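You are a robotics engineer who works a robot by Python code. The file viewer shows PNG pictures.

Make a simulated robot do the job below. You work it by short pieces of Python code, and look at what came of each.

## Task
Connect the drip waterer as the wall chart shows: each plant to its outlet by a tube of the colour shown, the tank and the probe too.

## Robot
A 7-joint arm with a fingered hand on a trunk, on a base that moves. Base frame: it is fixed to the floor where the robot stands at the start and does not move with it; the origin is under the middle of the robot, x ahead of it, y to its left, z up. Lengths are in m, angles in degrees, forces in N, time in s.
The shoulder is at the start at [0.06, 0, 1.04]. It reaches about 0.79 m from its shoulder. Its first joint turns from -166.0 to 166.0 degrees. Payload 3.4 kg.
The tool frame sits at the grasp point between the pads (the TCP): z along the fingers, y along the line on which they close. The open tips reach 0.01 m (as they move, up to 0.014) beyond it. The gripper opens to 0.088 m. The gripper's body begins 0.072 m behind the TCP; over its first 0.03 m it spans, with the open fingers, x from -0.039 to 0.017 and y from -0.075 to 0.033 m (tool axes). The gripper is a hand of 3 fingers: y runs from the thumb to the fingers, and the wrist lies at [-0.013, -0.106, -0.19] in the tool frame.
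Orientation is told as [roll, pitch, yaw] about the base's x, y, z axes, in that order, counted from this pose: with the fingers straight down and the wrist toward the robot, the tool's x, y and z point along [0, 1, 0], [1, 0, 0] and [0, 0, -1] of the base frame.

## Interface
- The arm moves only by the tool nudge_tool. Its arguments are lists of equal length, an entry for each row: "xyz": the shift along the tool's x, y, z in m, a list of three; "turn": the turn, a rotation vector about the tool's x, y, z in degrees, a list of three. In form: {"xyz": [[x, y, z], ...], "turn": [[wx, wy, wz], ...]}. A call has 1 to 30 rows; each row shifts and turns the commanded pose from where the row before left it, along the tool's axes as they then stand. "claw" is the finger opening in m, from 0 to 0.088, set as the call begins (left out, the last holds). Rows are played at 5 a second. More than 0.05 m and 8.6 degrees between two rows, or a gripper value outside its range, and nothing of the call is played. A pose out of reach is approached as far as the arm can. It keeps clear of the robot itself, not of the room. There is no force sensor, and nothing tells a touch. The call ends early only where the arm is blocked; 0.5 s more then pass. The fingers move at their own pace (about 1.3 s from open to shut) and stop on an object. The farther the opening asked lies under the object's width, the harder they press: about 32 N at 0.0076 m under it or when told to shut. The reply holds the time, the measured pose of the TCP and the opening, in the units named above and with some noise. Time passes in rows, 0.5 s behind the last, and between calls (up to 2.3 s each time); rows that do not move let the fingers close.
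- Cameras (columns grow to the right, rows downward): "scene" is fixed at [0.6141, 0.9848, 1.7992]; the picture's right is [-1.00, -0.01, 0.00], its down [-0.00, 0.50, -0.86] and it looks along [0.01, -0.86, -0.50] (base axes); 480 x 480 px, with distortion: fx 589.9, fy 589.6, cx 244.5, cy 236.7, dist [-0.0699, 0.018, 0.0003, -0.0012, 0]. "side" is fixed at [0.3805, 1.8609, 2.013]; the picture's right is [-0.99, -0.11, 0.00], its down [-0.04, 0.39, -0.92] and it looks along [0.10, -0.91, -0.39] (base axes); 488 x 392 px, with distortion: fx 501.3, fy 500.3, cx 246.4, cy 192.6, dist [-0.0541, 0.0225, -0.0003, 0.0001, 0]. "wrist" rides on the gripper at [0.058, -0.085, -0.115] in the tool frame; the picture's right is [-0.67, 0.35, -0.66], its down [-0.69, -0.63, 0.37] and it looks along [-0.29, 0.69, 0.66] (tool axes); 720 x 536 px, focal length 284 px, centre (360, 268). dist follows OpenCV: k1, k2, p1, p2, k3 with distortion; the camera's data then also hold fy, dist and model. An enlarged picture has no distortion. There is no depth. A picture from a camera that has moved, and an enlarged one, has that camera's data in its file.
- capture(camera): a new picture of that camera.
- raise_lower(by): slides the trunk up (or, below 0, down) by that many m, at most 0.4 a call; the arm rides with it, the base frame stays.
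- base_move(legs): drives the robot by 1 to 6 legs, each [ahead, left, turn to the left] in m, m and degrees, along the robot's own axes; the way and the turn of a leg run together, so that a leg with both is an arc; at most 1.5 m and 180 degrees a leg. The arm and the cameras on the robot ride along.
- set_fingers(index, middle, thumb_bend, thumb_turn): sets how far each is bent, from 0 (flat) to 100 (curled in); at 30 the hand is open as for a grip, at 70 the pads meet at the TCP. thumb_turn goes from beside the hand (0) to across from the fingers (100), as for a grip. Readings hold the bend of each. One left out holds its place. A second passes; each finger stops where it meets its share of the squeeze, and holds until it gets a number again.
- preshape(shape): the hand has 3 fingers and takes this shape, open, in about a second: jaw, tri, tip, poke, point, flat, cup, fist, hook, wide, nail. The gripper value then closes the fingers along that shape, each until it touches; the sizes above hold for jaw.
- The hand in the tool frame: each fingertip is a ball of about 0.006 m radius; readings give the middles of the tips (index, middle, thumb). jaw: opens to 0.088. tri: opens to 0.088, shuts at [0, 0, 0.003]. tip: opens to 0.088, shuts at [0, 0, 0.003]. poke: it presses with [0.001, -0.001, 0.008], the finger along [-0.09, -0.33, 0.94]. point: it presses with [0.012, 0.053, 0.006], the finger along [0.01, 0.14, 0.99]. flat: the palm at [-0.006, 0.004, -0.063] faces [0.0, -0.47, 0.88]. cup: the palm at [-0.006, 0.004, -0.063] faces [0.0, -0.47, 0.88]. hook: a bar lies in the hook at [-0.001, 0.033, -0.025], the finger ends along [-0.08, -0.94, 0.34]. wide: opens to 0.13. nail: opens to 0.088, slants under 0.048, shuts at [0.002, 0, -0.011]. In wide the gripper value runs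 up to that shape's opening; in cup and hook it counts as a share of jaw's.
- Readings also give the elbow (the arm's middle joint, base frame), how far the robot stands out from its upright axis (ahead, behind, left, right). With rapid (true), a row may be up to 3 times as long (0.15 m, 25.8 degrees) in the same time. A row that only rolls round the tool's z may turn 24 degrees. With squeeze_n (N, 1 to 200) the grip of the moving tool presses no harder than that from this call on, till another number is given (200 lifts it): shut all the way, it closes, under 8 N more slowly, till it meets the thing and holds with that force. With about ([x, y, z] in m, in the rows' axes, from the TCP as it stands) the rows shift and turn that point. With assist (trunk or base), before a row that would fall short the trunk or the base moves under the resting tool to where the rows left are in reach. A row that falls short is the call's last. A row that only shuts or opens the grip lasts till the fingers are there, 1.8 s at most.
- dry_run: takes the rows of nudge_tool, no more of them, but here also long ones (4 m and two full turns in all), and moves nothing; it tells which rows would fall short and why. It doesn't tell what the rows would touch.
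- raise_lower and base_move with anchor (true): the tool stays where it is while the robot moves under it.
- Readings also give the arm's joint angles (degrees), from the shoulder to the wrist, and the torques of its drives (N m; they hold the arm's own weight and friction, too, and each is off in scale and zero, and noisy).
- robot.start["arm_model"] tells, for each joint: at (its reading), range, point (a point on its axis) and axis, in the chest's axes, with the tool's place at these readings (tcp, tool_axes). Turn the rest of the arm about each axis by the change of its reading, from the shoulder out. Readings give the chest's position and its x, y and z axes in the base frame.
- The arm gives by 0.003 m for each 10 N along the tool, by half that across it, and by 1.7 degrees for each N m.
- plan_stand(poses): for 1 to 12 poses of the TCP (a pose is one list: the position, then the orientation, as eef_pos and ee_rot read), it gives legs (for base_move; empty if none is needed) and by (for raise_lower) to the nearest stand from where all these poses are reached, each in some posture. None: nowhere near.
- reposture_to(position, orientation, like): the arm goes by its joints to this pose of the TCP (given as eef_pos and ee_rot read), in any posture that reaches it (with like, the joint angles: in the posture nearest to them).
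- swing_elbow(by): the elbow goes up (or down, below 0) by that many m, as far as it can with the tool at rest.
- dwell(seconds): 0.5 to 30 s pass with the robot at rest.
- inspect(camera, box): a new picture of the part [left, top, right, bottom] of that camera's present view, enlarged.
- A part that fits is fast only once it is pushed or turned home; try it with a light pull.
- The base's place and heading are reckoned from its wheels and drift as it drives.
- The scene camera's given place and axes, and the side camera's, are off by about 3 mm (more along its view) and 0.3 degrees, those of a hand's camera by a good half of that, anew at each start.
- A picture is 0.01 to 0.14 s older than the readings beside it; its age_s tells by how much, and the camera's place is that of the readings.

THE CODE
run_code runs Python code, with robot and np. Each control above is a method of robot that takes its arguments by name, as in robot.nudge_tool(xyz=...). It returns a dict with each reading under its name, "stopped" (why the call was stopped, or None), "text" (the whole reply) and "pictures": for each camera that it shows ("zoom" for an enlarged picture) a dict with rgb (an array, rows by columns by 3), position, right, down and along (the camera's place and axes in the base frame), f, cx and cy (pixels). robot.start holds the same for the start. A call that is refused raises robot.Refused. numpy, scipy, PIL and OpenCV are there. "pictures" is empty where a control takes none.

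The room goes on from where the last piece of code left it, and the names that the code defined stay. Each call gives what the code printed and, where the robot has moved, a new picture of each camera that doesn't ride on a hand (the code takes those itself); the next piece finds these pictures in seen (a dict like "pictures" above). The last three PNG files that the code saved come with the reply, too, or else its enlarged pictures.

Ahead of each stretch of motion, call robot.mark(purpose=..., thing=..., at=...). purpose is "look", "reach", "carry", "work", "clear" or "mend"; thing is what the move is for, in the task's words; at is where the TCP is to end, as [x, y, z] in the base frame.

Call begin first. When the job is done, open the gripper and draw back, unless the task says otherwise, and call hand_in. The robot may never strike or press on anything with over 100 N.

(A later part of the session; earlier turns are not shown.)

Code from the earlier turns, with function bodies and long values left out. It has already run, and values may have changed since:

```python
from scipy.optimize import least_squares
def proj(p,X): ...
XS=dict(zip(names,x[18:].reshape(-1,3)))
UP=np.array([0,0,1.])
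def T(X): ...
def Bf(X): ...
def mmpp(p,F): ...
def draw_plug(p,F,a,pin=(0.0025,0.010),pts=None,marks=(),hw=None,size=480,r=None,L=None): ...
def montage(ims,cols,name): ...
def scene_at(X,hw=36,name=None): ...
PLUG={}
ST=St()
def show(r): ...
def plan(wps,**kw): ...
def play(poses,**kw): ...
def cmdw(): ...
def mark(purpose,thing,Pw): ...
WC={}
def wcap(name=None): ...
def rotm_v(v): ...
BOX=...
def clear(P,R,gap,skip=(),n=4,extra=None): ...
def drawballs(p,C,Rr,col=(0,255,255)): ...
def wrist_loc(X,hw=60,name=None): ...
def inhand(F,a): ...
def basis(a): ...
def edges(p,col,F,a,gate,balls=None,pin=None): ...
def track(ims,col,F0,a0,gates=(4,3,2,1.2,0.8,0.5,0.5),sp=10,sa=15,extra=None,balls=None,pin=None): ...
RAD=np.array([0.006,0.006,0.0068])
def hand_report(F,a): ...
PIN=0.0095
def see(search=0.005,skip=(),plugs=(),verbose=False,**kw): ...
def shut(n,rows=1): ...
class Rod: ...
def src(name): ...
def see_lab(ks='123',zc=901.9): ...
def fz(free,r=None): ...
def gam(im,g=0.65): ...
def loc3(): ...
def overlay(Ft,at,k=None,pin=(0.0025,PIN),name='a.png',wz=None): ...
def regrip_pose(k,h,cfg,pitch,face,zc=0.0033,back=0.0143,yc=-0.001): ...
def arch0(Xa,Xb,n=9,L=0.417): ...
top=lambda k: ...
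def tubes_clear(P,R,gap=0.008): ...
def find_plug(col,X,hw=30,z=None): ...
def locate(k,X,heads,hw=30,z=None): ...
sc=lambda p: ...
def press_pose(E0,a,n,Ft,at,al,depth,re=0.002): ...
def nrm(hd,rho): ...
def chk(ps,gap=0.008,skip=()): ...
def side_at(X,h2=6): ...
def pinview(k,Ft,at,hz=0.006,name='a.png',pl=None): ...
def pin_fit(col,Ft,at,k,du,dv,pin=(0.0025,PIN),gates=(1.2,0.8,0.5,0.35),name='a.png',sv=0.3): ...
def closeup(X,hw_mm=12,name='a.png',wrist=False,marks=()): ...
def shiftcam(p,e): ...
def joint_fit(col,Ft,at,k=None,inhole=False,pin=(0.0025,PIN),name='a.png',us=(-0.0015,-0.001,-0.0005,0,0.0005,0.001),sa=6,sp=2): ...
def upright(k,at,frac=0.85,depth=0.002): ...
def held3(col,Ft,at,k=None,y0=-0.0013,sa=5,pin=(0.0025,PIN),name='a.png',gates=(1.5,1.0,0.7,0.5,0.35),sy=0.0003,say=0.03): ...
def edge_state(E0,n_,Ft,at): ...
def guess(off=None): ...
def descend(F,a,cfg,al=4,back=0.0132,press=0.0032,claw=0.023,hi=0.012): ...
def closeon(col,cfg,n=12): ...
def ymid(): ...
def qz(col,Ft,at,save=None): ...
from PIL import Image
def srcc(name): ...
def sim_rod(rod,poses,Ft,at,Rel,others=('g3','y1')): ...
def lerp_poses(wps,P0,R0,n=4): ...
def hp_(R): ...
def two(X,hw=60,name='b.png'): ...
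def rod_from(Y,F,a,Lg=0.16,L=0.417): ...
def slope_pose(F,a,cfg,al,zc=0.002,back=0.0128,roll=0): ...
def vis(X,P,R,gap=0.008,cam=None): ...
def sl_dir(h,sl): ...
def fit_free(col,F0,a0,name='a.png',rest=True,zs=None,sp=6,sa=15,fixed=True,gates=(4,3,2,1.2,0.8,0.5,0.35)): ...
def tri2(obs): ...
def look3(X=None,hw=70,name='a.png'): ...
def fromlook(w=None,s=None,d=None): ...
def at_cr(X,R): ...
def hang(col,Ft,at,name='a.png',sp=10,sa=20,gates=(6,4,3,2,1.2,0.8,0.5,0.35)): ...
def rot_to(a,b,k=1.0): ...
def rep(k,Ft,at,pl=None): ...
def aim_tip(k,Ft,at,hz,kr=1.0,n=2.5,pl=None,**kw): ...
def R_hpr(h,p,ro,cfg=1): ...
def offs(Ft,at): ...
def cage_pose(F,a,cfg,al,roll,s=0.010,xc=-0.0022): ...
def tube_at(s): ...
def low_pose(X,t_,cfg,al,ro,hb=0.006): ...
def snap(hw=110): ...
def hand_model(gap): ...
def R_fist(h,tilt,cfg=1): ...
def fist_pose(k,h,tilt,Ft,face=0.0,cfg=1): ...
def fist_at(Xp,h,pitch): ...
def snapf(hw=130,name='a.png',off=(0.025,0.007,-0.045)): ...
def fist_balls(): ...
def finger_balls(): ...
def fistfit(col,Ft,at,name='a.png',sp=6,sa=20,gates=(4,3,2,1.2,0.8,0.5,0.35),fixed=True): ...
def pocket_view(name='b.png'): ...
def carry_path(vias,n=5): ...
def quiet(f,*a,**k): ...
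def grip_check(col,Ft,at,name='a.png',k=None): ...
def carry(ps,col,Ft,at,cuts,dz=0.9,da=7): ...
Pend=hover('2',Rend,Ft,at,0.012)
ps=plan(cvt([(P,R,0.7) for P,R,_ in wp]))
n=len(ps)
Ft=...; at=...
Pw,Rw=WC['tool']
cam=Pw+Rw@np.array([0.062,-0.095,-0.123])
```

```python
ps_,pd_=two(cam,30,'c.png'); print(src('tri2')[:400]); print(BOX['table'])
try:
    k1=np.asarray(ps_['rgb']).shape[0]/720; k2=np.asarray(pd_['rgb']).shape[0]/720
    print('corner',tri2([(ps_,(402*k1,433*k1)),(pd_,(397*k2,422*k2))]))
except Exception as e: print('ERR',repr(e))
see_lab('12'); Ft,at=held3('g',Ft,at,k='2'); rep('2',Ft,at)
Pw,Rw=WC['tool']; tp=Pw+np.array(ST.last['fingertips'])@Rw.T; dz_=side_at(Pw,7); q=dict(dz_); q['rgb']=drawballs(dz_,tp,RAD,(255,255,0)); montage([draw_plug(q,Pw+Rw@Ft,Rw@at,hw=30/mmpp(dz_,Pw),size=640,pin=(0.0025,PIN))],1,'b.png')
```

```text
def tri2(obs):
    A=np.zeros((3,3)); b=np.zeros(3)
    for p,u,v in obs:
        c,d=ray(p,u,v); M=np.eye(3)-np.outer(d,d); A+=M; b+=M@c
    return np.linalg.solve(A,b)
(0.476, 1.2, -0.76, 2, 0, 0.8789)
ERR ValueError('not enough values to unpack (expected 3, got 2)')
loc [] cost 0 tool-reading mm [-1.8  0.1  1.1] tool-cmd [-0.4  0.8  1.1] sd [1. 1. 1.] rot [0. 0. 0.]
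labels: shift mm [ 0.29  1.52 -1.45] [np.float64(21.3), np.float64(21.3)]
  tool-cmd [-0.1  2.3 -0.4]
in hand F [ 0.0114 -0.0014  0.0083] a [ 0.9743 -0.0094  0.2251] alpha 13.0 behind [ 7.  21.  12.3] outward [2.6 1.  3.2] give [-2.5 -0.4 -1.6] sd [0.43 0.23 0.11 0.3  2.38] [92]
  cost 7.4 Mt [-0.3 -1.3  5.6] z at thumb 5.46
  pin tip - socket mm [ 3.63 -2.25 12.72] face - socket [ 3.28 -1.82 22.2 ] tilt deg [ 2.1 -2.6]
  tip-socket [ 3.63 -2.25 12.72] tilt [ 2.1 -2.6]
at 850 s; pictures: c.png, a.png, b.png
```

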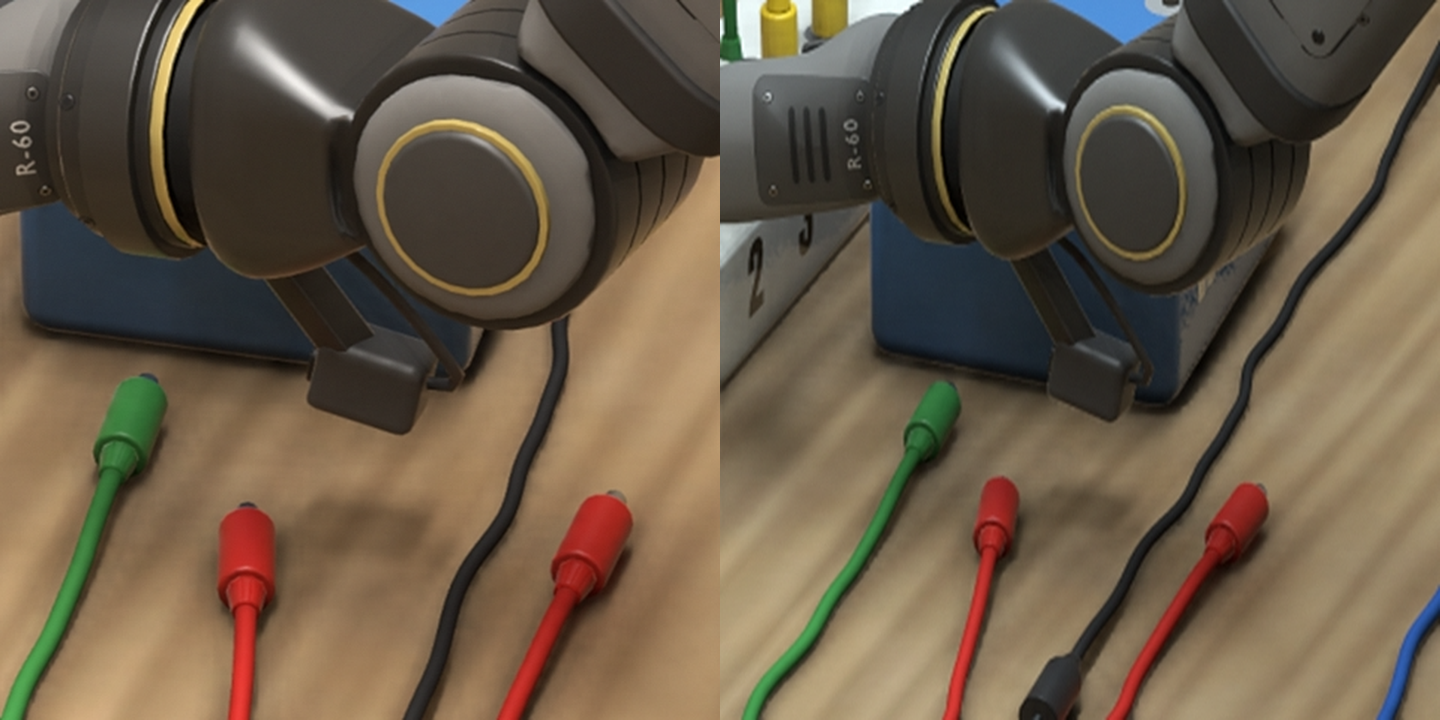

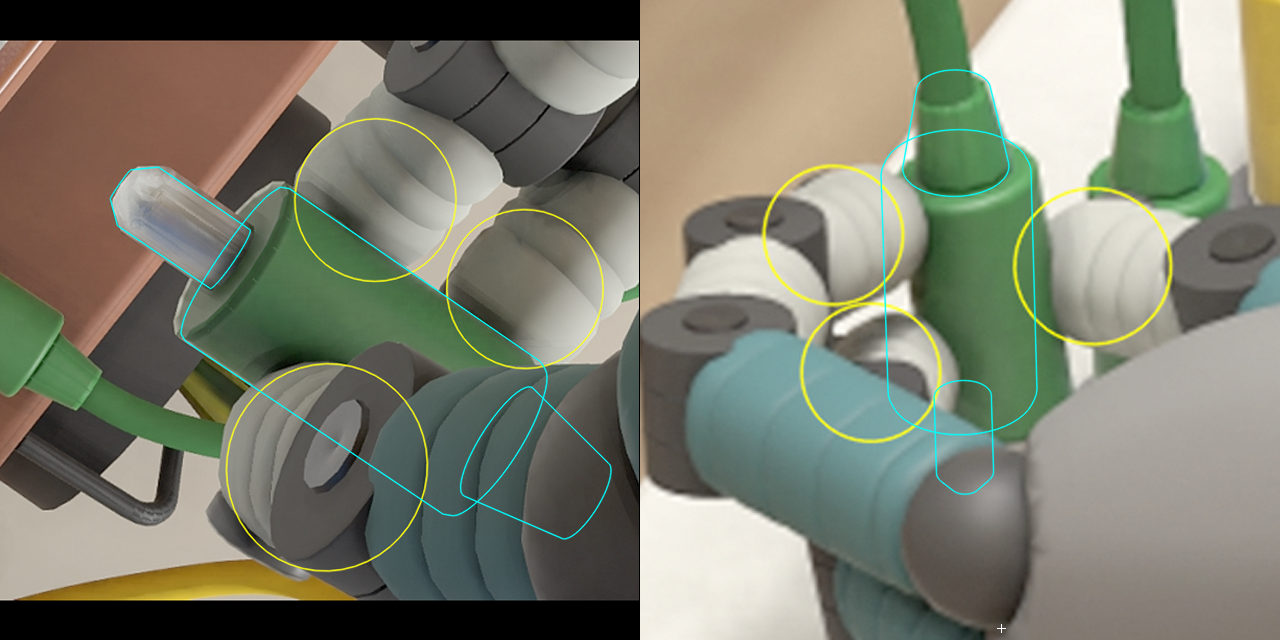

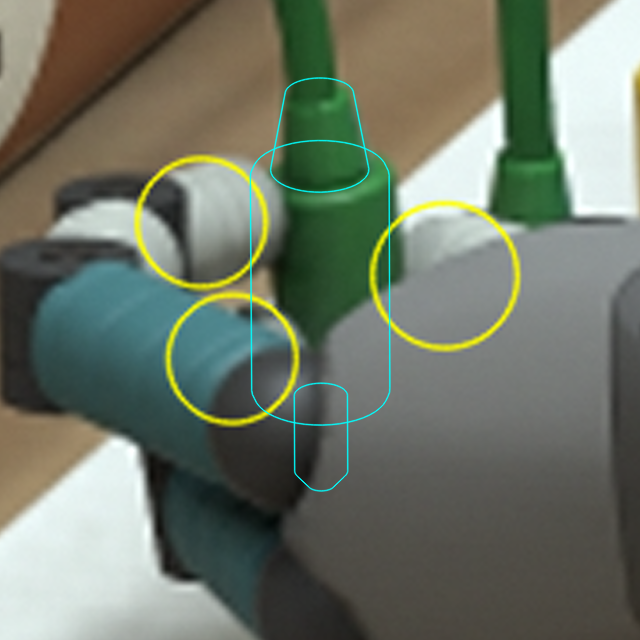

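```python
k1=np.asarray(ps_['rgb']).shape[0]/720; k2=np.asarray(pd_['rgb']).shape[0]/720
print('corner',T(tri2([(ps_,402*k1,433*k1),(pd_,397*k2,422*k2)])))
Pw,Rw=WC['tool']; print(T(Pw+Rw@np.array([0.062,-0.095,-0.123])),hp_(Rw),clear(Pw,Rw,0.008,n=6))
M=Ft-0.012*at; a1=at+np.array([0,-0.09,0]); a1/=np.linalg.norm(a1)
Ft,at=joint_fit('g',M+0.012*a1,a1,k='2',us=(-0.002,-0.0015,-0.001,0,0.001,0.0015,0.002),sa=8); rep('2',Ft,at)
```

```text
corner [ 0.6585 -0.0857  0.9491]
[ 0.6864 -0.1708  0.9138] [-46, 10, 0, -46] [('thumb-tank', 14.0), ('ttip-plug3', 21.3), ('cam-table', 21.9), ('ttip-tube3', 23.2), ('itip-pump', 23.4), ('index-pump', 23.7)]
   u -0.002 8.1 [36, 51] [-5.7 -1. ]
   u -0.0015 5.6 [40, 46] [-5.6 -0.6]
   u -0.001 6.5 [47, 48] [-5.6 -0.5]
   u 0 8.5 [56, 52] [-6.2 -0.3]
   u 0.001 8.0 [48, 31] [ 2.1 -2. ]
   u 0.0015 10.1 [58, 41] [-0.4 -1.5]
   u 0.002 11.2 [52, 46] [-5.5 -0.6]
in hand F [ 0.0109 -0.0034  0.005 ] a [ 0.9917 -0.0855  0.096 ] alpha 5.5 behind [ 6.6 20.9 10.3] outward [0.3 0.4 1.6] give [-1.4 -0.1 -3. ] sd [0.07 0.07 0.13 0.44 0.49] [56, 52]
  shift 0 Mt [-1.  -2.3  3.9]
  pin tip - socket mm [-1.36 -0.93 13.77] face - socket [-0.33 -0.89 23.22] tilt deg [-6.2 -0.3]
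  tip-socket [-1.36 -0.93 13.77] tilt [-6.2 -0.3]
at 850 s; pictures: a.png
```

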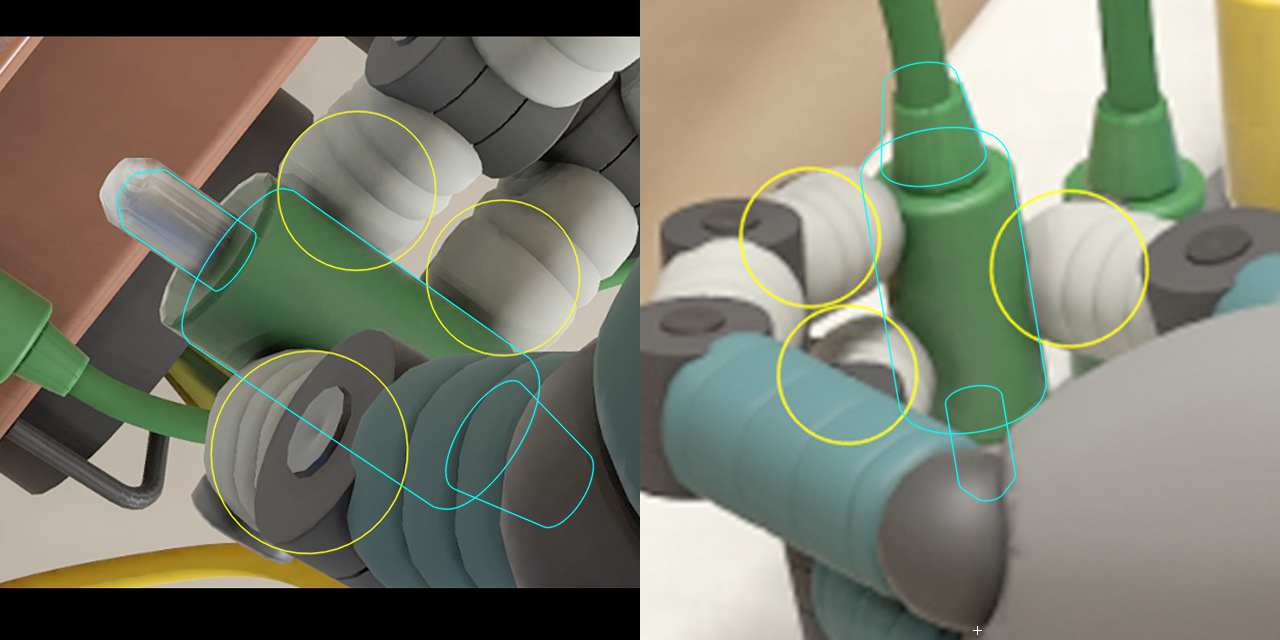

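```python
def fuse(col,Ft,at,k=None,pin=(0.0025,PIN),gates=(3,2,1.2,0.8,0.5,0.35),su=1.5,sv=0.7,y0=-0.0013,sy=0.5,sa=10,inhole=False,name='a.png',u0=0.0,wpin=None,side=False):
    Pw,Rw=WC['tool']; C,Rr=finger_balls(); F,a=Pw+Rw@Ft,Rw@at; a0=a.copy(); M0=F-0.012*a; wz=wrist_loc(F-0.008*a,50); sz=scene_at(F-0.012*a,10)
    v=F-np.asarray(sz['position']); v/=np.linalg.norm(v); u=np.cross(v,UP); u/=np.linalg.norm(u); w=np.cross(u,v); s=np.array([u0,0.]); wpin=(at[0]>0) if wpin is None else wpin
    for g in gates:
        e=(u*s[0]+w*s[1])/1000; ed=[edges(wz,col,F,a,min(g,1.2) if g<gates[0] else g,(Pw+C@Rw.T,Rr),pin if wpin else None),edges(sz,col,F+e,a,g,(Pw+e+C@Rw.T,Rr),None)]; e1,e2=basis(a); M=F-0.012*a
        def ap(x): return rotm_v(np.radians(x[3]*3)*e1+np.radians(x[4]*3)*e2),M+x[:3]/1000,(u*(s[0]+x[5])+w*(s[1]+x[6]))/1000
        def f(x):
            Rm,Mn,en=ap(x); an=Rm@a; o=[(Mn-M0)*1000/3,np.degrees(np.cross(a0,an))/sa,(s+x[5:])/[su,sv],[((Rw.T@(Mn-Pw))[1]-y0)*1000/sy]]
            for p,(X,N,U,W),d0,d1 in zip((wz,sz),ed,(0,e),(0,en)):
                if len(X)==0: continue
                mm=mmpp(p,F); r_=((proj(p,(X-d0-M)@Rm.T+Mn+d1)-U)*N).sum(1)*mm; c=g/3; o.append(np.sign(r_)*c*np.sqrt(np.log1p((r_/c)**2))/(0.2+0.5*mm)*W)
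            if inhole: Fn=Mn+0.012*an+en; X=XS[k]; o.append(((Fn+(X[2]-0.001-Fn[2])/an[2]*an-X)[:2])/0.0003)
            return np.concatenate(o)
        so=least_squares(f,np.zeros(7),jac=lambda x:np.array([(f(x+e_*0.01)-f(x-e_*0.01))/0.02 for e_ in np.eye(7)]).T,method='lm',max_nfev=20)
        Rm,Mn,en=ap(so.x); a=Rm@a; F=Mn+0.012*a; s=s+so.x[5:]
    WC['so']=so; WC['sd']=np.sqrt(np.diag(np.linalg.inv(so.jac.T@so.jac)))[:5]*[1,1,1,3,3]; WC['ne']=[len(q[0]) for q in ed]
    Ft,at=inhand(F,a); WC['tool']=(Pw+en,Rw); WC['pose']=(WC['pose'][0]+en,WC['pose'][1]); hand_report(Ft,at)
    print('  cost',round(so.cost,1),'shift',np.round(s,2),'Mt',np.round((Ft-0.012*at)*1000,1),'tool-cmd',np.round(T(Pw+en-cmdw()[0])*1000,1)); overlay(Ft,at,k,pin=pin,wz=shiftcam(wz,en),name=name); return Ft,at
quiet(see_lab,'12'); Ft,at=fuse('g',np.array([0.0114,-0.0014,0.0083]),np.array([0.9743,-0.0094,0.2251]),k='2',u0=1.3)
```

```text
in hand F [ 0.0121 -0.0027  0.0065] a [ 0.9901 -0.0827  0.1135] alpha 6.5 behind [ 7.9 22.2 11.6] outward [1.5 1.4 2.7] give [-2.  -0.7 -2. ] sd [0.56 0.29 0.14 0.24 0.43] [92, 47]
  cost 11.1 shift [ 1.25 -0.44] Mt [ 0.2 -1.7  5.1] tool-cmd [-1.3  2.1 -0.8]
  pin tip - socket mm [-1.08 -1.72 11.96] face - socket [-0.18 -1.57 21.42] tilt deg [-5.4 -0.9]
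at 850 s; pictures: a.png
```

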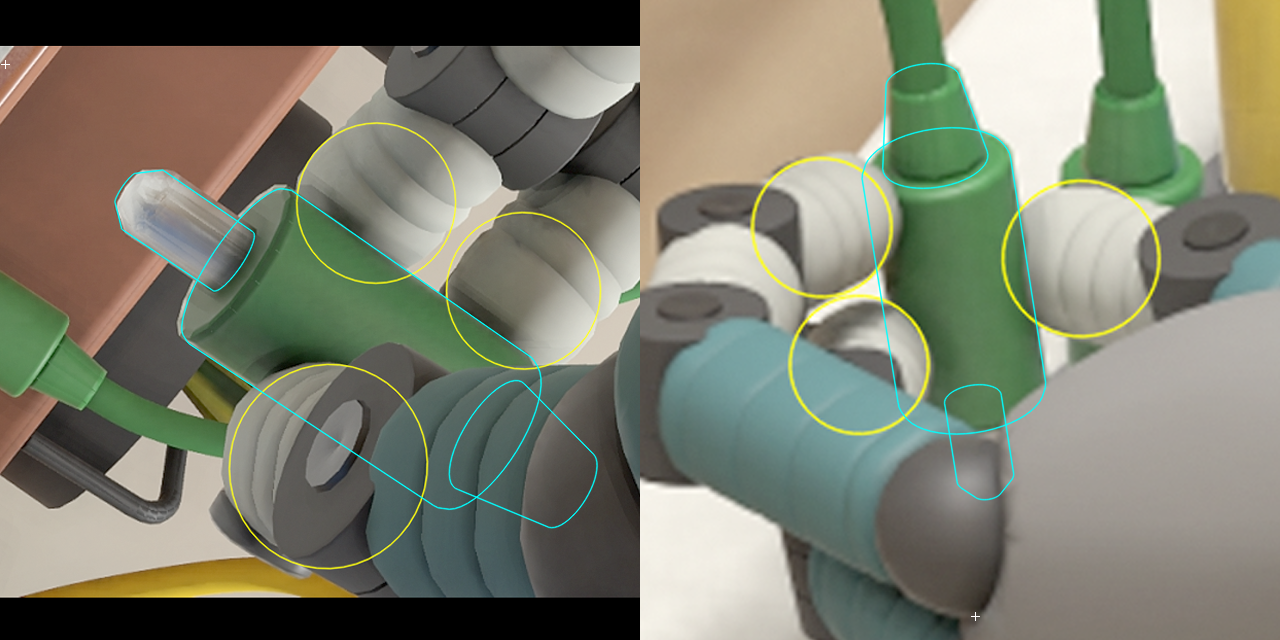

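```python
def tipoff(k,Ft,at,pl=None):
    Pw,Rw=WC['tool']; a=Rw@at; return Pw+Rw@Ft+((pl or PIN)-0.0025)*a-UP*0.0025-XS[k]
def shiftby(d,n=2,**kw):
    Pc,Rc=cmdw(); return quiet(play,plan([(Pc+d,Rc,n)]),**kw)
e=tipoff('2',Ft,at); off0=WC['tool'][0]-cmdw()[0]
mark('work','green plug into outlet 2',WC['tool'][0]-e-UP*0.005)
r=shiftby(-e+UP*0.003,2.5); free=np.array(r['joint torques'])
quiet(see_lab,'12'); Ft,at=fuse('g',Ft,at,k='2',u0=1.2,gates=(2,1.2,0.8,0.5,0.35),wpin=False); e=tipoff('2',Ft,at); print('tip',np.round(T(e)*1000,2))
if np.linalg.norm(e[:2])<0.0018 and WC['ne'][1]>25:
    Pc,Rc=cmdw(); Pw,Rw=WC['tool']; a=Rw@at; lat=np.array([a[0],a[1],0])*0.018
    r=quiet(play,plan([(Pc-e+UP*0.001,Rc,1.5),(Pc-e-UP*0.002,Rc,1.5),(Pc-e-UP*0.0075+lat*0.8,Rc,2.5)])); show(r); print('force',fz(free))
    quiet(see_lab,'12'); Ft,at=fuse('g',Ft,at,k='2',u0=1.2,gates=(2,1.2,0.8,0.5,0.35),wpin=False,name='b.png'); print(clear(*WC['tool'],0.008,n=2))
```

```text
in hand F [ 0.0114 -0.0029  0.006 ] a [ 0.9907 -0.0811  0.1098] alpha 6.3 behind [ 7.1 21.4 10.9] outward [1.1 1.  2.3] give [-1.8 -0.5 -2.4] sd [0.55 0.29 0.22 0.38 0.49] [53, 48]
  cost 6.4 shift [ 0.65 -1.16] Mt [-0.5 -1.9  4.6] tool-cmd [-0.4  3.  -0.5]
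  pin tip - socket mm [0.2  1.05 4.12] face - socket [ 1.12  1.16 13.58] tilt deg [-5.5 -0.7]
tip [0.44 1.08 4.11]
t 852.7 stopped None TCP(dtz) [ 0.8457 -0.1991  0.9352] off cmd mm [0.5 2.  0.7] deg [-0.2 -0.3 -0.2] gap 0.0068
  q [40.9, 43.2, 23.8, 106.2, -16.5, -46.5, -90.9] tq [0.58, -6.83, 0.9, -3.0, 0.24, 0.6, 0.19] elbow [ 0.4303 -0.124   1.212 ] tips [[0.0032, 0.0081, 0.0037], [-0.01, 0.01, 0.003], [-0.0011, -0.0119, 0.0044]] [68.0, 67.0, 67.0, 100.0]
force [-0.5  0.6  7.2]
in hand F [ 0.0103 -0.0023  0.007 ] a [ 0.9632 -0.0589  0.2624] alpha 15.2 behind [ 8.3 21.3 11.1] outward [ 1.3 -1.5 -0.5] give [-2.5 -1.3 -3. ] sd [0.58 0.32 0.17 0.41 0.52] [43, 62]
  cost 8.3 shift [ 0.22 -0.46] Mt [-1.2 -1.6  3.8] tool-cmd [-0.4  3.5  2.5]
  pin tip - socket mm [ 0.82 -1.12 -3.57] face - socket [ 0.53 -0.08  5.87] tilt deg [ 1.8 -6.3]
[('cam-table', 3.7), ('itip-pump', 5.8)]
at 853 s; pictures: scene, side, a.png, b.png
```

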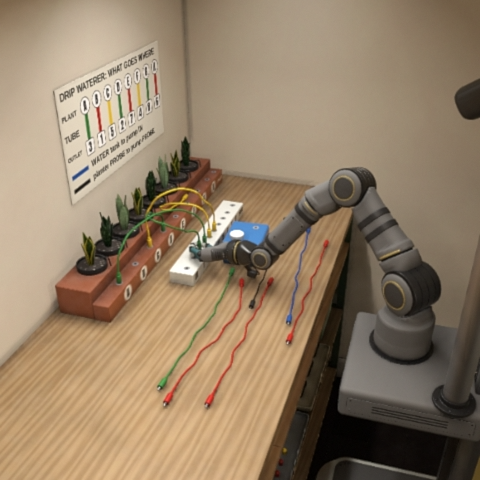

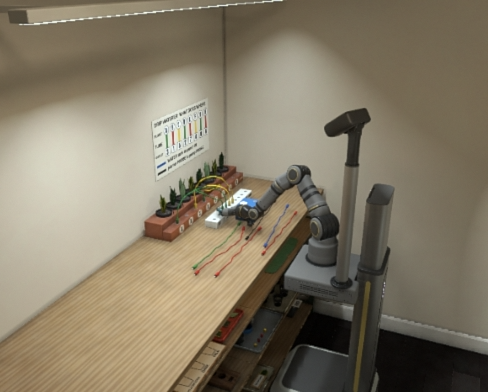

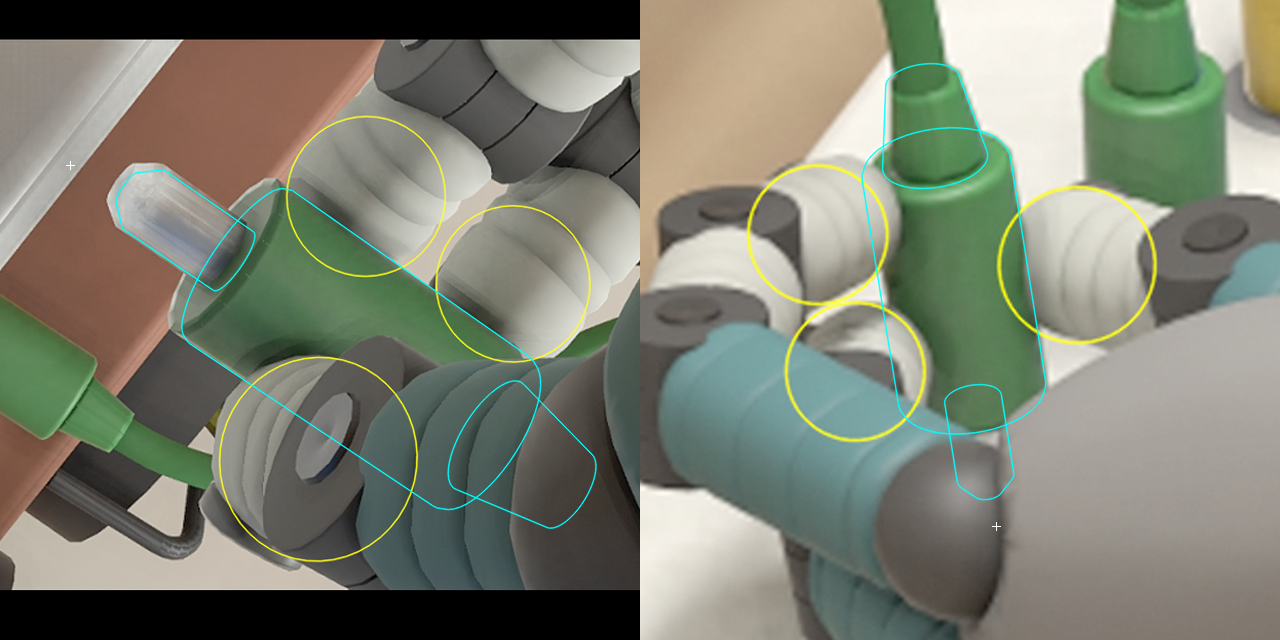

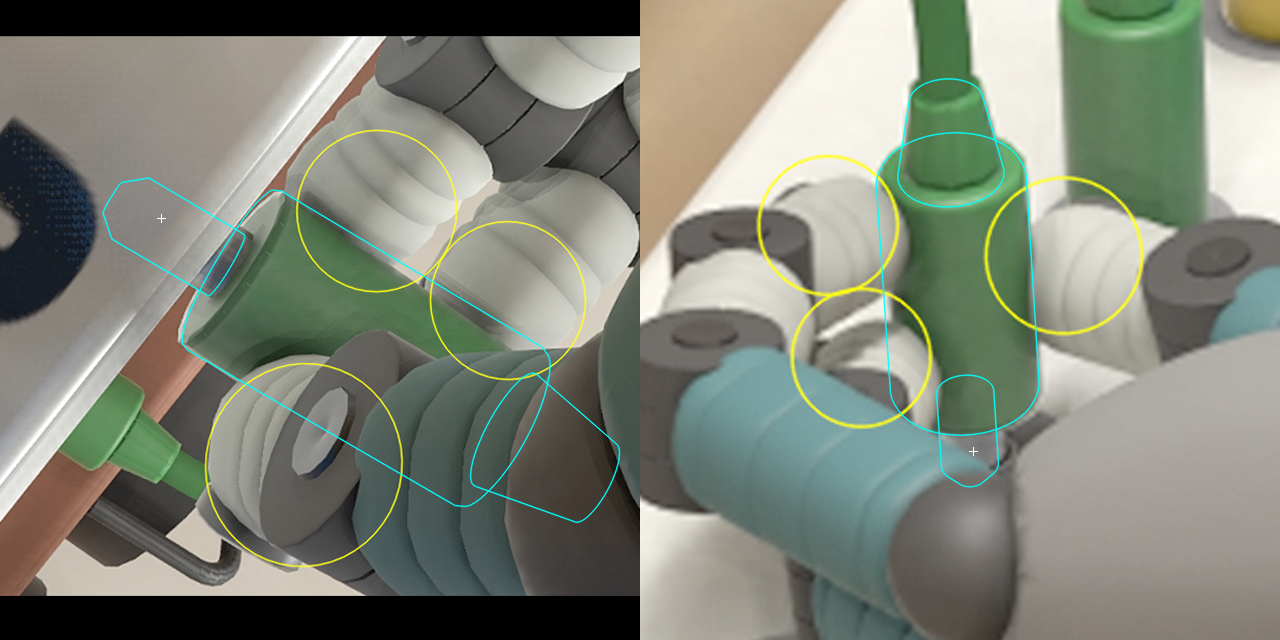

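```python
P2,R2=upright('2',at,frac=0.9); r=quiet(play,plan([(P2,R2,3)])); print('force',fz(free)); r=shut(12); print('force',fz(free))
quiet(see_lab,'12'); Ft,at=fuse('g',Ft,at,k='2',u0=1.2,gates=(2,1.2,0.8,0.5,0.35),wpin=False); print(clear(*WC['tool'],0.008,n=2))
a_=side_at(XS['2']+UP*0.012,7); b_=scene_at(XS['2']+UP*0.012,12); Image.fromarray(np.hstack([np.asarray(Image.fromarray(np.asarray(q['rgb'])).resize((720,720),Image.LANCZOS)) for q in (b_,a_)])).save('b.png')
```

```text
turn 5.9 [('g3', 'ttip', 27.6), ('y2', 'ttip', 64.5), ('y1', 'ttip', 104.9), ('g1', 'index', 43.4)] [('itip-pump', 0.6), ('index-pump', 2.0), ('ttip-pump', 3.2), ('thumb-pump', 3.3)]
force [ 4.7 -1.5  5.4]
t 854.6 stopped None TCP(dtz) [ 0.8461 -0.2021  0.9368] off cmd mm [0.4 0.9 1.9] deg [-0.2 -0.1 -0. ] gap 0.0066
  q [43.0, 42.1, 25.6, 105.5, -18.4, -41.4, -84.6] tq [0.87, -7.44, 1.09, -2.88, 0.17, 0.49, 0.19] elbow [ 0.4264 -0.1268  1.2135] tips [[0.0052, 0.0077, 0.0026], [-0.0096, 0.0098, 0.0029], [-0.0005, -0.011, 0.0035]] [68.0, 67.0, 67.0, 100.0]
force [ 4.9 -1.   5.2]
in hand F [ 0.0084 -0.0019  0.0072] a [ 0.9667 -0.018   0.2554] alpha 14.8 behind [ 4.5 18.7  9.4] outward [ 3.6 -0.5  1.3] give [-2.3 -1.1 -4. ] sd [0.62 0.34 0.15 0.66 1.12] [35, 49]
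  cost 9.7 shift [-0.26 -1.21] Mt [-3.2 -1.7  4.1] tool-cmd [-0.2  4.2  0.2]
  pin tip - socket mm [ 1.73 -0.15 -4.28] face - socket [ 1.54 -0.39  5.21] tilt deg [1.1 1.4]
[('itip-pump', 4.1), ('index-pump', 5.6)]
at 855 s; pictures: scene, side, a.png, b.png
```

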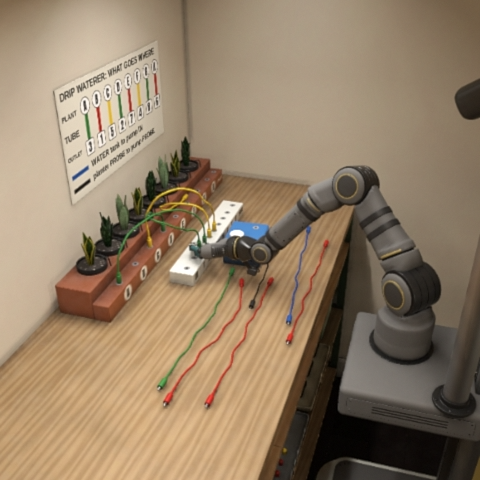

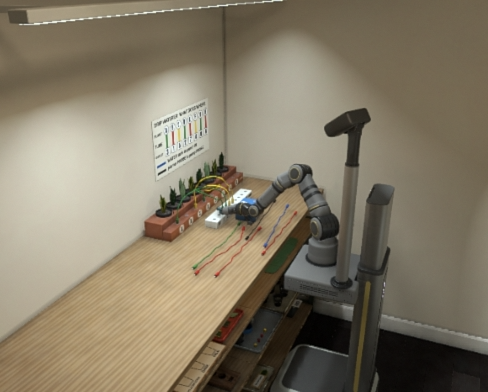

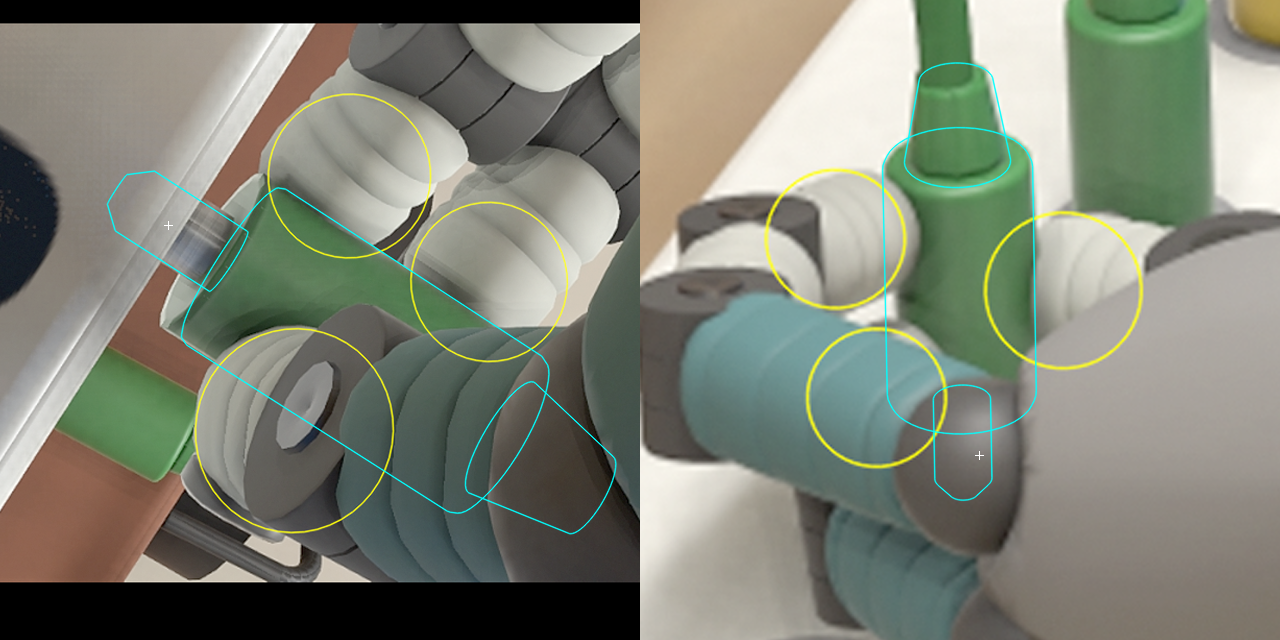

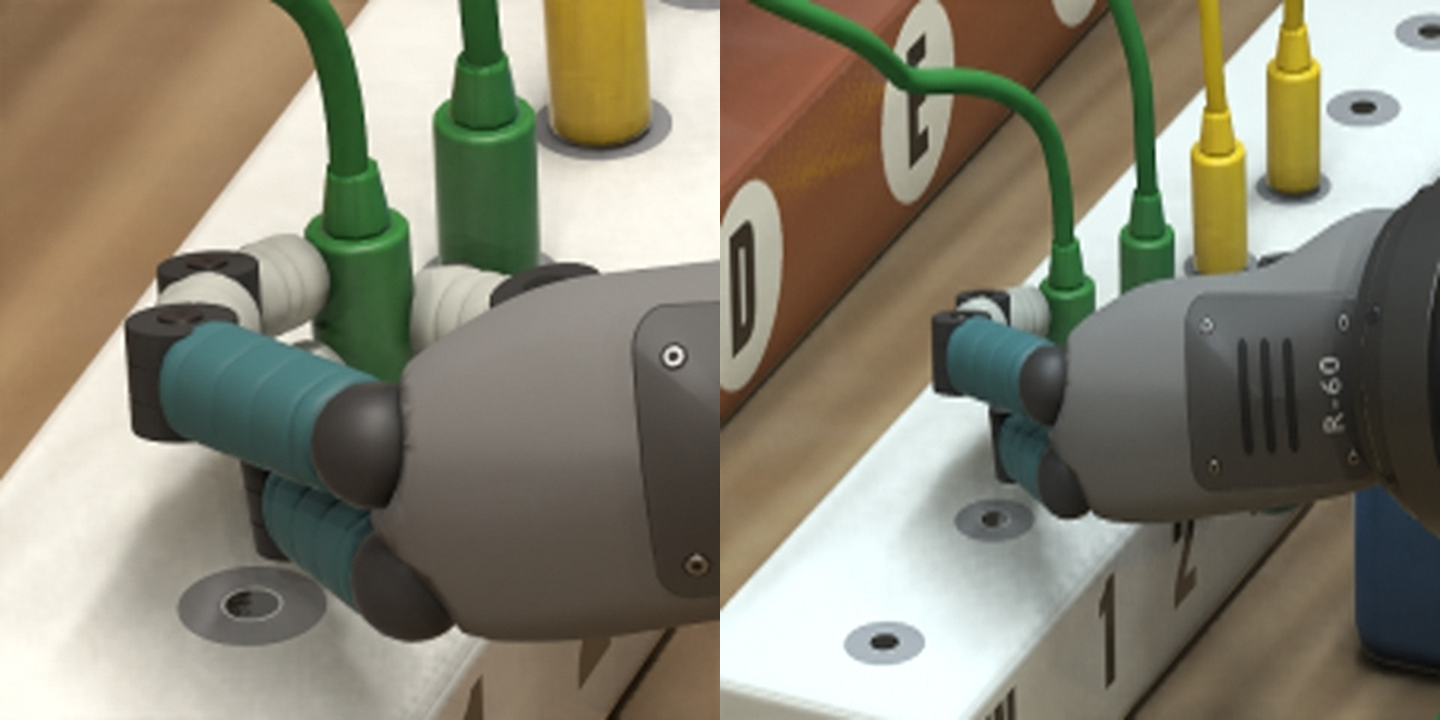

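```python
def fixed_fit(k,col,face,tilt=(0,0),hole=True,name='a.png',pl=None,wrist=False):
    pl=pl or PIN; X=XS[k]; a=Bf([np.radians(tilt[0]),np.radians(tilt[1]),-1.]); a/=np.linalg.norm(a); F=X-a*face; Pw,Rw=WC['tool']; C,Rr=finger_balls()
    ims=[scene_at(X+(face+0.016)*UP,10),side_at(X+(face+0.016)*UP,6)]
    ex=(lambda F,a:((F+(X[2]-0.0005-F[2])/a[2]*a-X)[:2])/0.0002) if hole else None
    F,a,u=track(ims[:1],col,F,a,gates=(2.5,2,1.2,0.8,0.5),sp=4,sa=6,extra=ex,balls=(Pw+C@Rw.T,Rr+0.0008))
    print(k,'face - socket',np.round(T(F-X)*1000,2),'tilt',np.round(np.degrees(T(a)[:2]),1),WC['ne'],np.round(WC['sd'],2),round(WC['so'].cost,1))
    montage([draw_plug(p,F,a,pts=(u[0] if i==0 else None),hw=28/mmpp(p,F),size=640,pin=(0.0025,pl)) for i,p in enumerate(ims)],2,name); return F,a
F,a=fixed_fit('2','g',0.008,(-2,0))
Pw,Rw=WC['tool']; wz=wrist_loc(XS['2']+UP*0.004,70); Image.fromarray(np.asarray(gam(wz['rgb']))).resize((1080,804),Image.LANCZOS).save('b.png'); print(src('label_box')); print(src('localize')[:900])
```

```text
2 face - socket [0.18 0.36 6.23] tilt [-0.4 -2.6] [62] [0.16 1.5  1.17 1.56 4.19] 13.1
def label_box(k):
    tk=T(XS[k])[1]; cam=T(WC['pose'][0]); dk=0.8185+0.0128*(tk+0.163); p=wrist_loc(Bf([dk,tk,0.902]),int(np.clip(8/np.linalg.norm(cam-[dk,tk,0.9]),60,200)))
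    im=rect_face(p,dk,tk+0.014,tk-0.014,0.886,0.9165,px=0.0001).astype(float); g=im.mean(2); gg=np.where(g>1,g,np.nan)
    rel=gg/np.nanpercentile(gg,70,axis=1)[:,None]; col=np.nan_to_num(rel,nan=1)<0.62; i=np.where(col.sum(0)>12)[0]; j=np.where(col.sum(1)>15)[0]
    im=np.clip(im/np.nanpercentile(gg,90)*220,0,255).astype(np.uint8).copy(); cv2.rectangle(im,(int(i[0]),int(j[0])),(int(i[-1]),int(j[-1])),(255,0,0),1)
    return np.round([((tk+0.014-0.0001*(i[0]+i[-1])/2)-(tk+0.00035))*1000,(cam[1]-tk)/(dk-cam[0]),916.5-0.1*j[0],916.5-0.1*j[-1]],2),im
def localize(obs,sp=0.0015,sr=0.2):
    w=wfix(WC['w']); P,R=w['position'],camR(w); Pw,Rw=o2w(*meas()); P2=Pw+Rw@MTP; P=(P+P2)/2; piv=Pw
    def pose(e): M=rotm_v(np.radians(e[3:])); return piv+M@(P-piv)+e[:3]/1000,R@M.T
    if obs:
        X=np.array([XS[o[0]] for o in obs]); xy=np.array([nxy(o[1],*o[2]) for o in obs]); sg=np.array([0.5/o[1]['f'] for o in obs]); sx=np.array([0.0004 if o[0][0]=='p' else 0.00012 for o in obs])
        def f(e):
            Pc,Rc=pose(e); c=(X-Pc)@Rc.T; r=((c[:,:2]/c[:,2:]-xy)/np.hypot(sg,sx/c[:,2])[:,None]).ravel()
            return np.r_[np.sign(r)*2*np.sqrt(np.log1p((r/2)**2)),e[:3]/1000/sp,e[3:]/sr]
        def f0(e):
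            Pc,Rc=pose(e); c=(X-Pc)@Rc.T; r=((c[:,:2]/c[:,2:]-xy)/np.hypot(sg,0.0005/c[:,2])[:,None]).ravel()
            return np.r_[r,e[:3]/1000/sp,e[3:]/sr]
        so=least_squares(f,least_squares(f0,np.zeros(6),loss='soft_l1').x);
at 855 s; pictures: a.png, b.png
```

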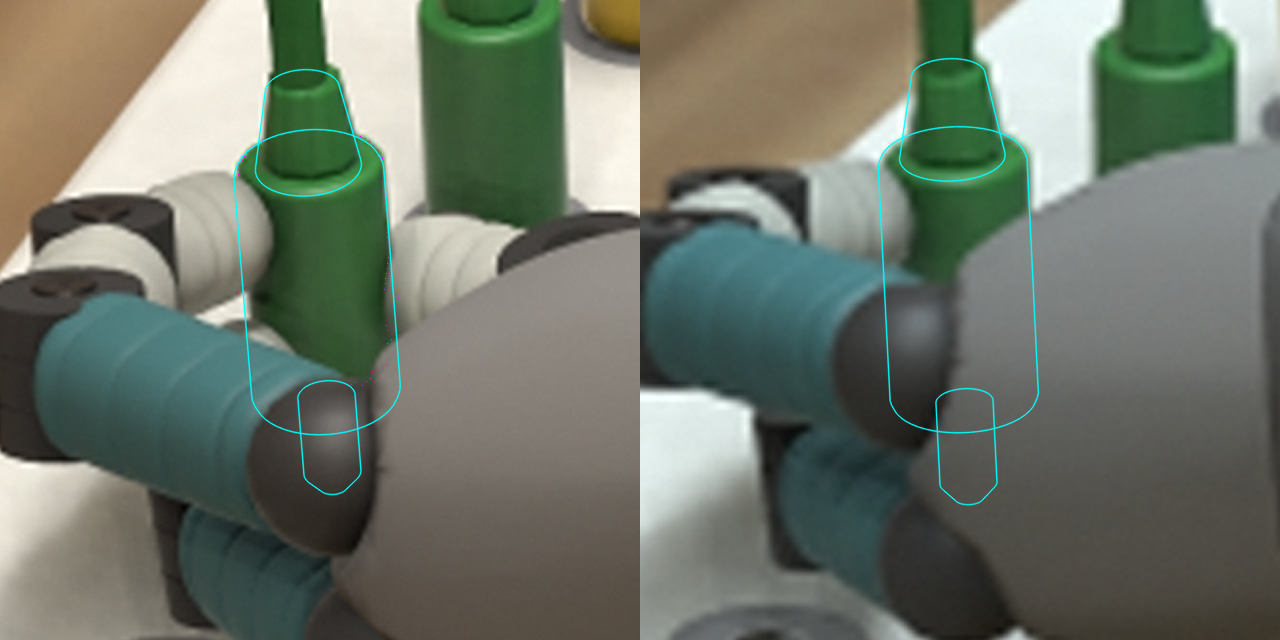

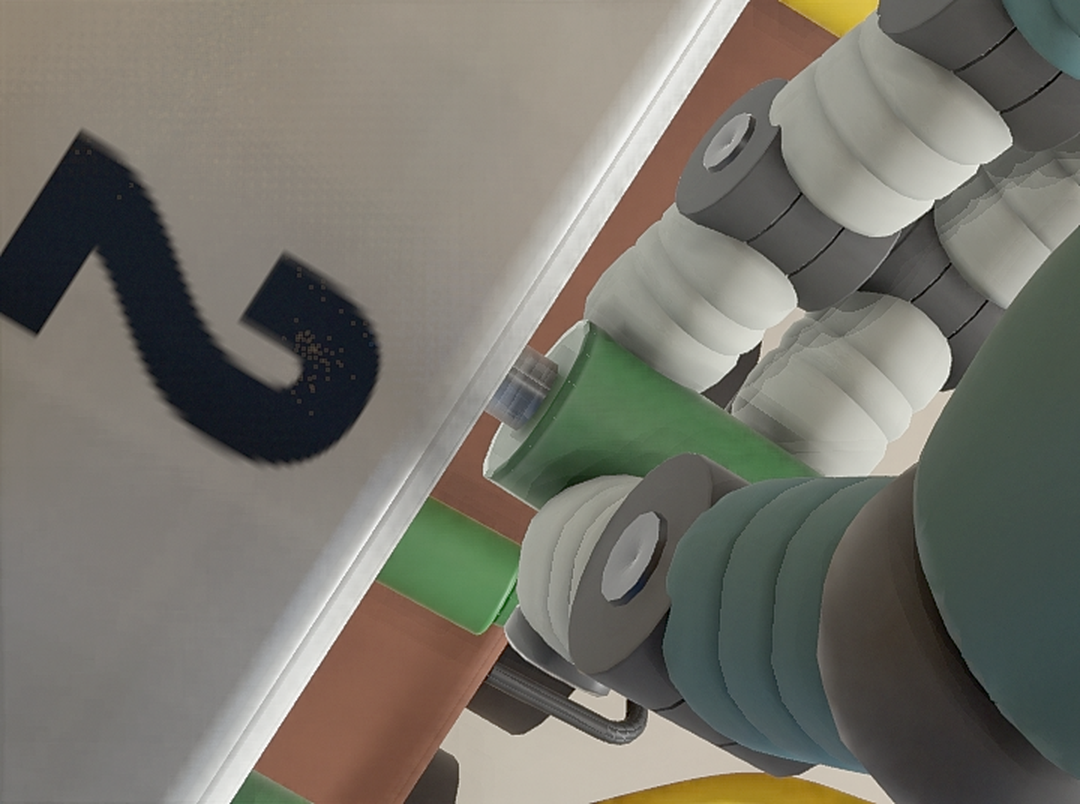

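```python
r=shiftby(-UP*0.005,2.5,claw=0.0,squeeze_n=17); show(r); print('force',fz(free))
F,a=fixed_fit('2','g',0.0045,(0,-1)); quiet(see)
wz=wrist_loc(XS['2']+UP*0.004,70); Image.fromarray(np.asarray(gam(wz['rgb']))).resize((1080,804),Image.LANCZOS).save('b.png')
```

```text
t 855.6 stopped None TCP(dtz) [ 0.8468 -0.1998  0.9331] off cmd mm [1.1 3.2 3.2] deg [-0.2 -0.3 -0.1] gap 0.0054
  q [42.7, 42.6, 25.5, 105.4, -18.4, -42.0, -84.9] tq [0.91, -4.91, -0.28, -0.78, 0.42, 1.65, 0.3] elbow [ 0.4284 -0.1261  1.2137] tips [[0.0057, 0.0071, 0.0028], [-0.0096, 0.0098, 0.0029], [-0.0015, -0.01, 0.0031]] [69.0, 67.0, 67.0, 100.0]
force [ 5.2 -0.6 10.6]
2 face - socket [0.29 0.54 5.46] tilt [-2.3 -5. ] [65] [0.15 1.38 1.12 1.65 3.82] 17.1
at 856 s; pictures: scene, side, a.png, b.png
```

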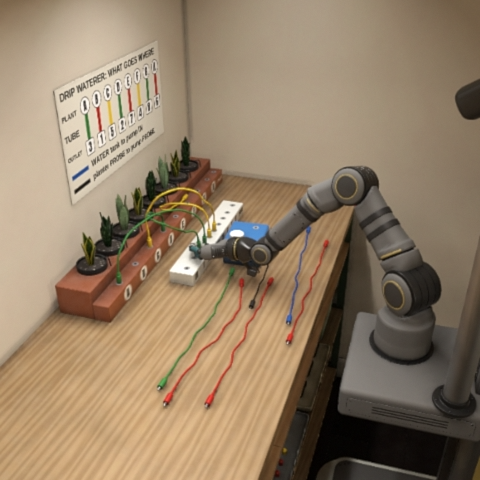

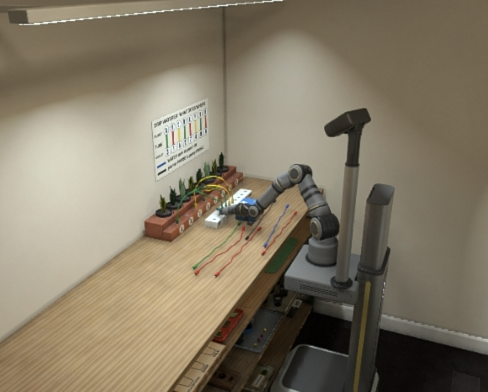

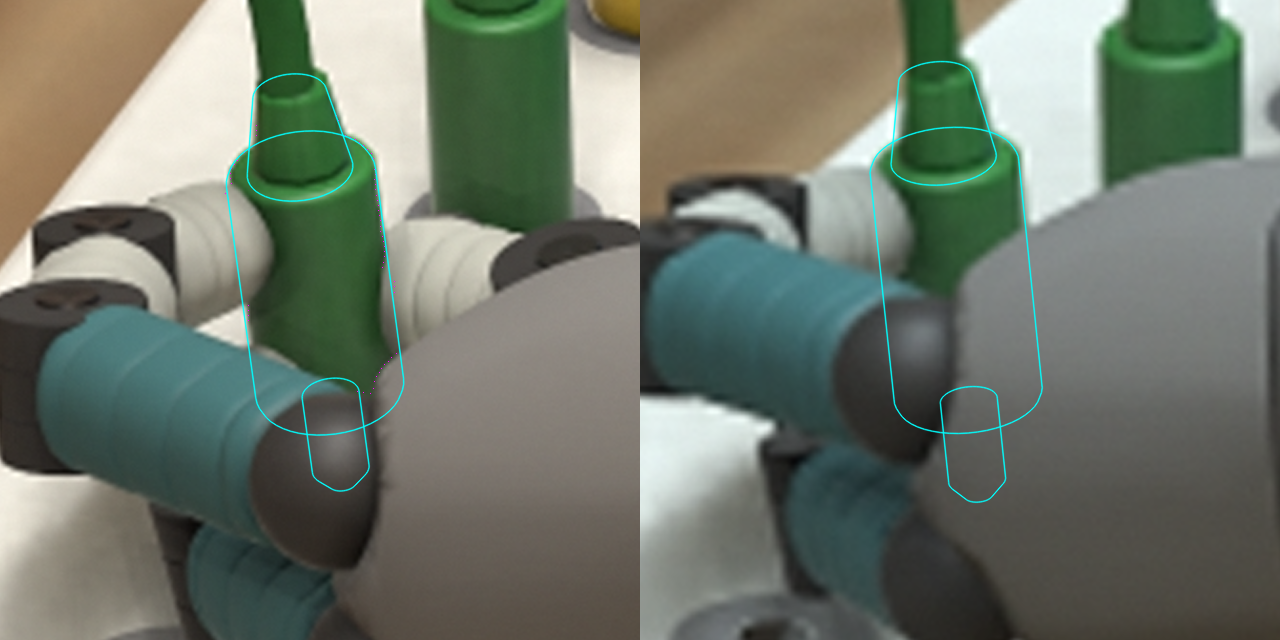

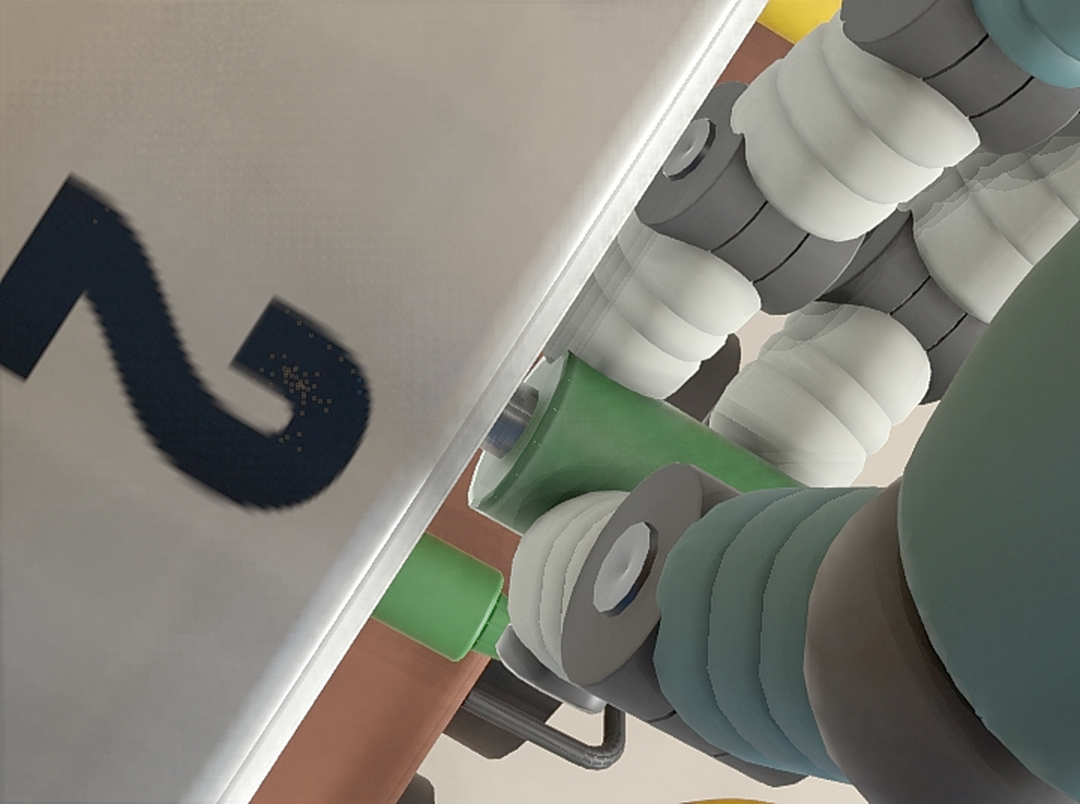

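```python
r=shiftby(UP*0.0055,2); show(r); print('force',fz(free))
quiet(see_lab,'12'); Ft,at=fuse('g',np.array([0.0075,-0.0019,0.0068]),np.array([0.967,-0.03,0.25]),k='2',u0=0.5,gates=(2.5,2,1.5,1.2,0.8,0.5,0.35),wpin=False,inhole=True,sv=1.5)
F,a=fixed_fit('2','g',0.0055,(0,-1),name='b.png')
```

```text
t 856.9 stopped None TCP(dtz) [ 0.8435 -0.1997  0.9342] off cmd mm [-2.2  3.4 -1.2] deg [0.1 0.2 0. ] gap 0.005
  q [42.9, 41.9, 25.5, 105.9, -18.3, -41.3, -84.4] tq [0.81, -9.96, 1.41, -6.12, 0.2, -0.78, -0.01] elbow [ 0.4248 -0.1272  1.2169] tips [[0.0052, 0.006, 0.0032], [-0.0094, 0.0082, 0.0024], [0.0005, -0.0109, 0.0028]] [70.0, 70.0, 67.0, 100.0]
force [-1.7  1.9  1.3]
in hand F [ 0.0071 -0.0017  0.0087] a [0.9822 0.0344 0.1808] alpha 10.4 behind [ 2.6 17.   7.8] outward [5.1 3.2 4.6] give [-3.2 -1.6 -3.2] sd [0.64 0.46 0.18 1.14 0.92] [17, 44]
  cost 8.4 shift [ 1.43 -1.94] Mt [-4.7 -2.1  6.5] tool-cmd [-3.1  5.1 -2.4]
  pin tip - socket mm [ 0.09  0.41 -5.38] face - socket [ 0.09 -0.69  4.05] tilt deg [-0.   6.6]
2 face - socket [-0.24  0.19  5.72] tilt [ 3.3 -1.4] [58] [0.17 1.37 1.12 2.13 3.56] 11.5
at 857 s; pictures: scene, side, a.png, b.png
```

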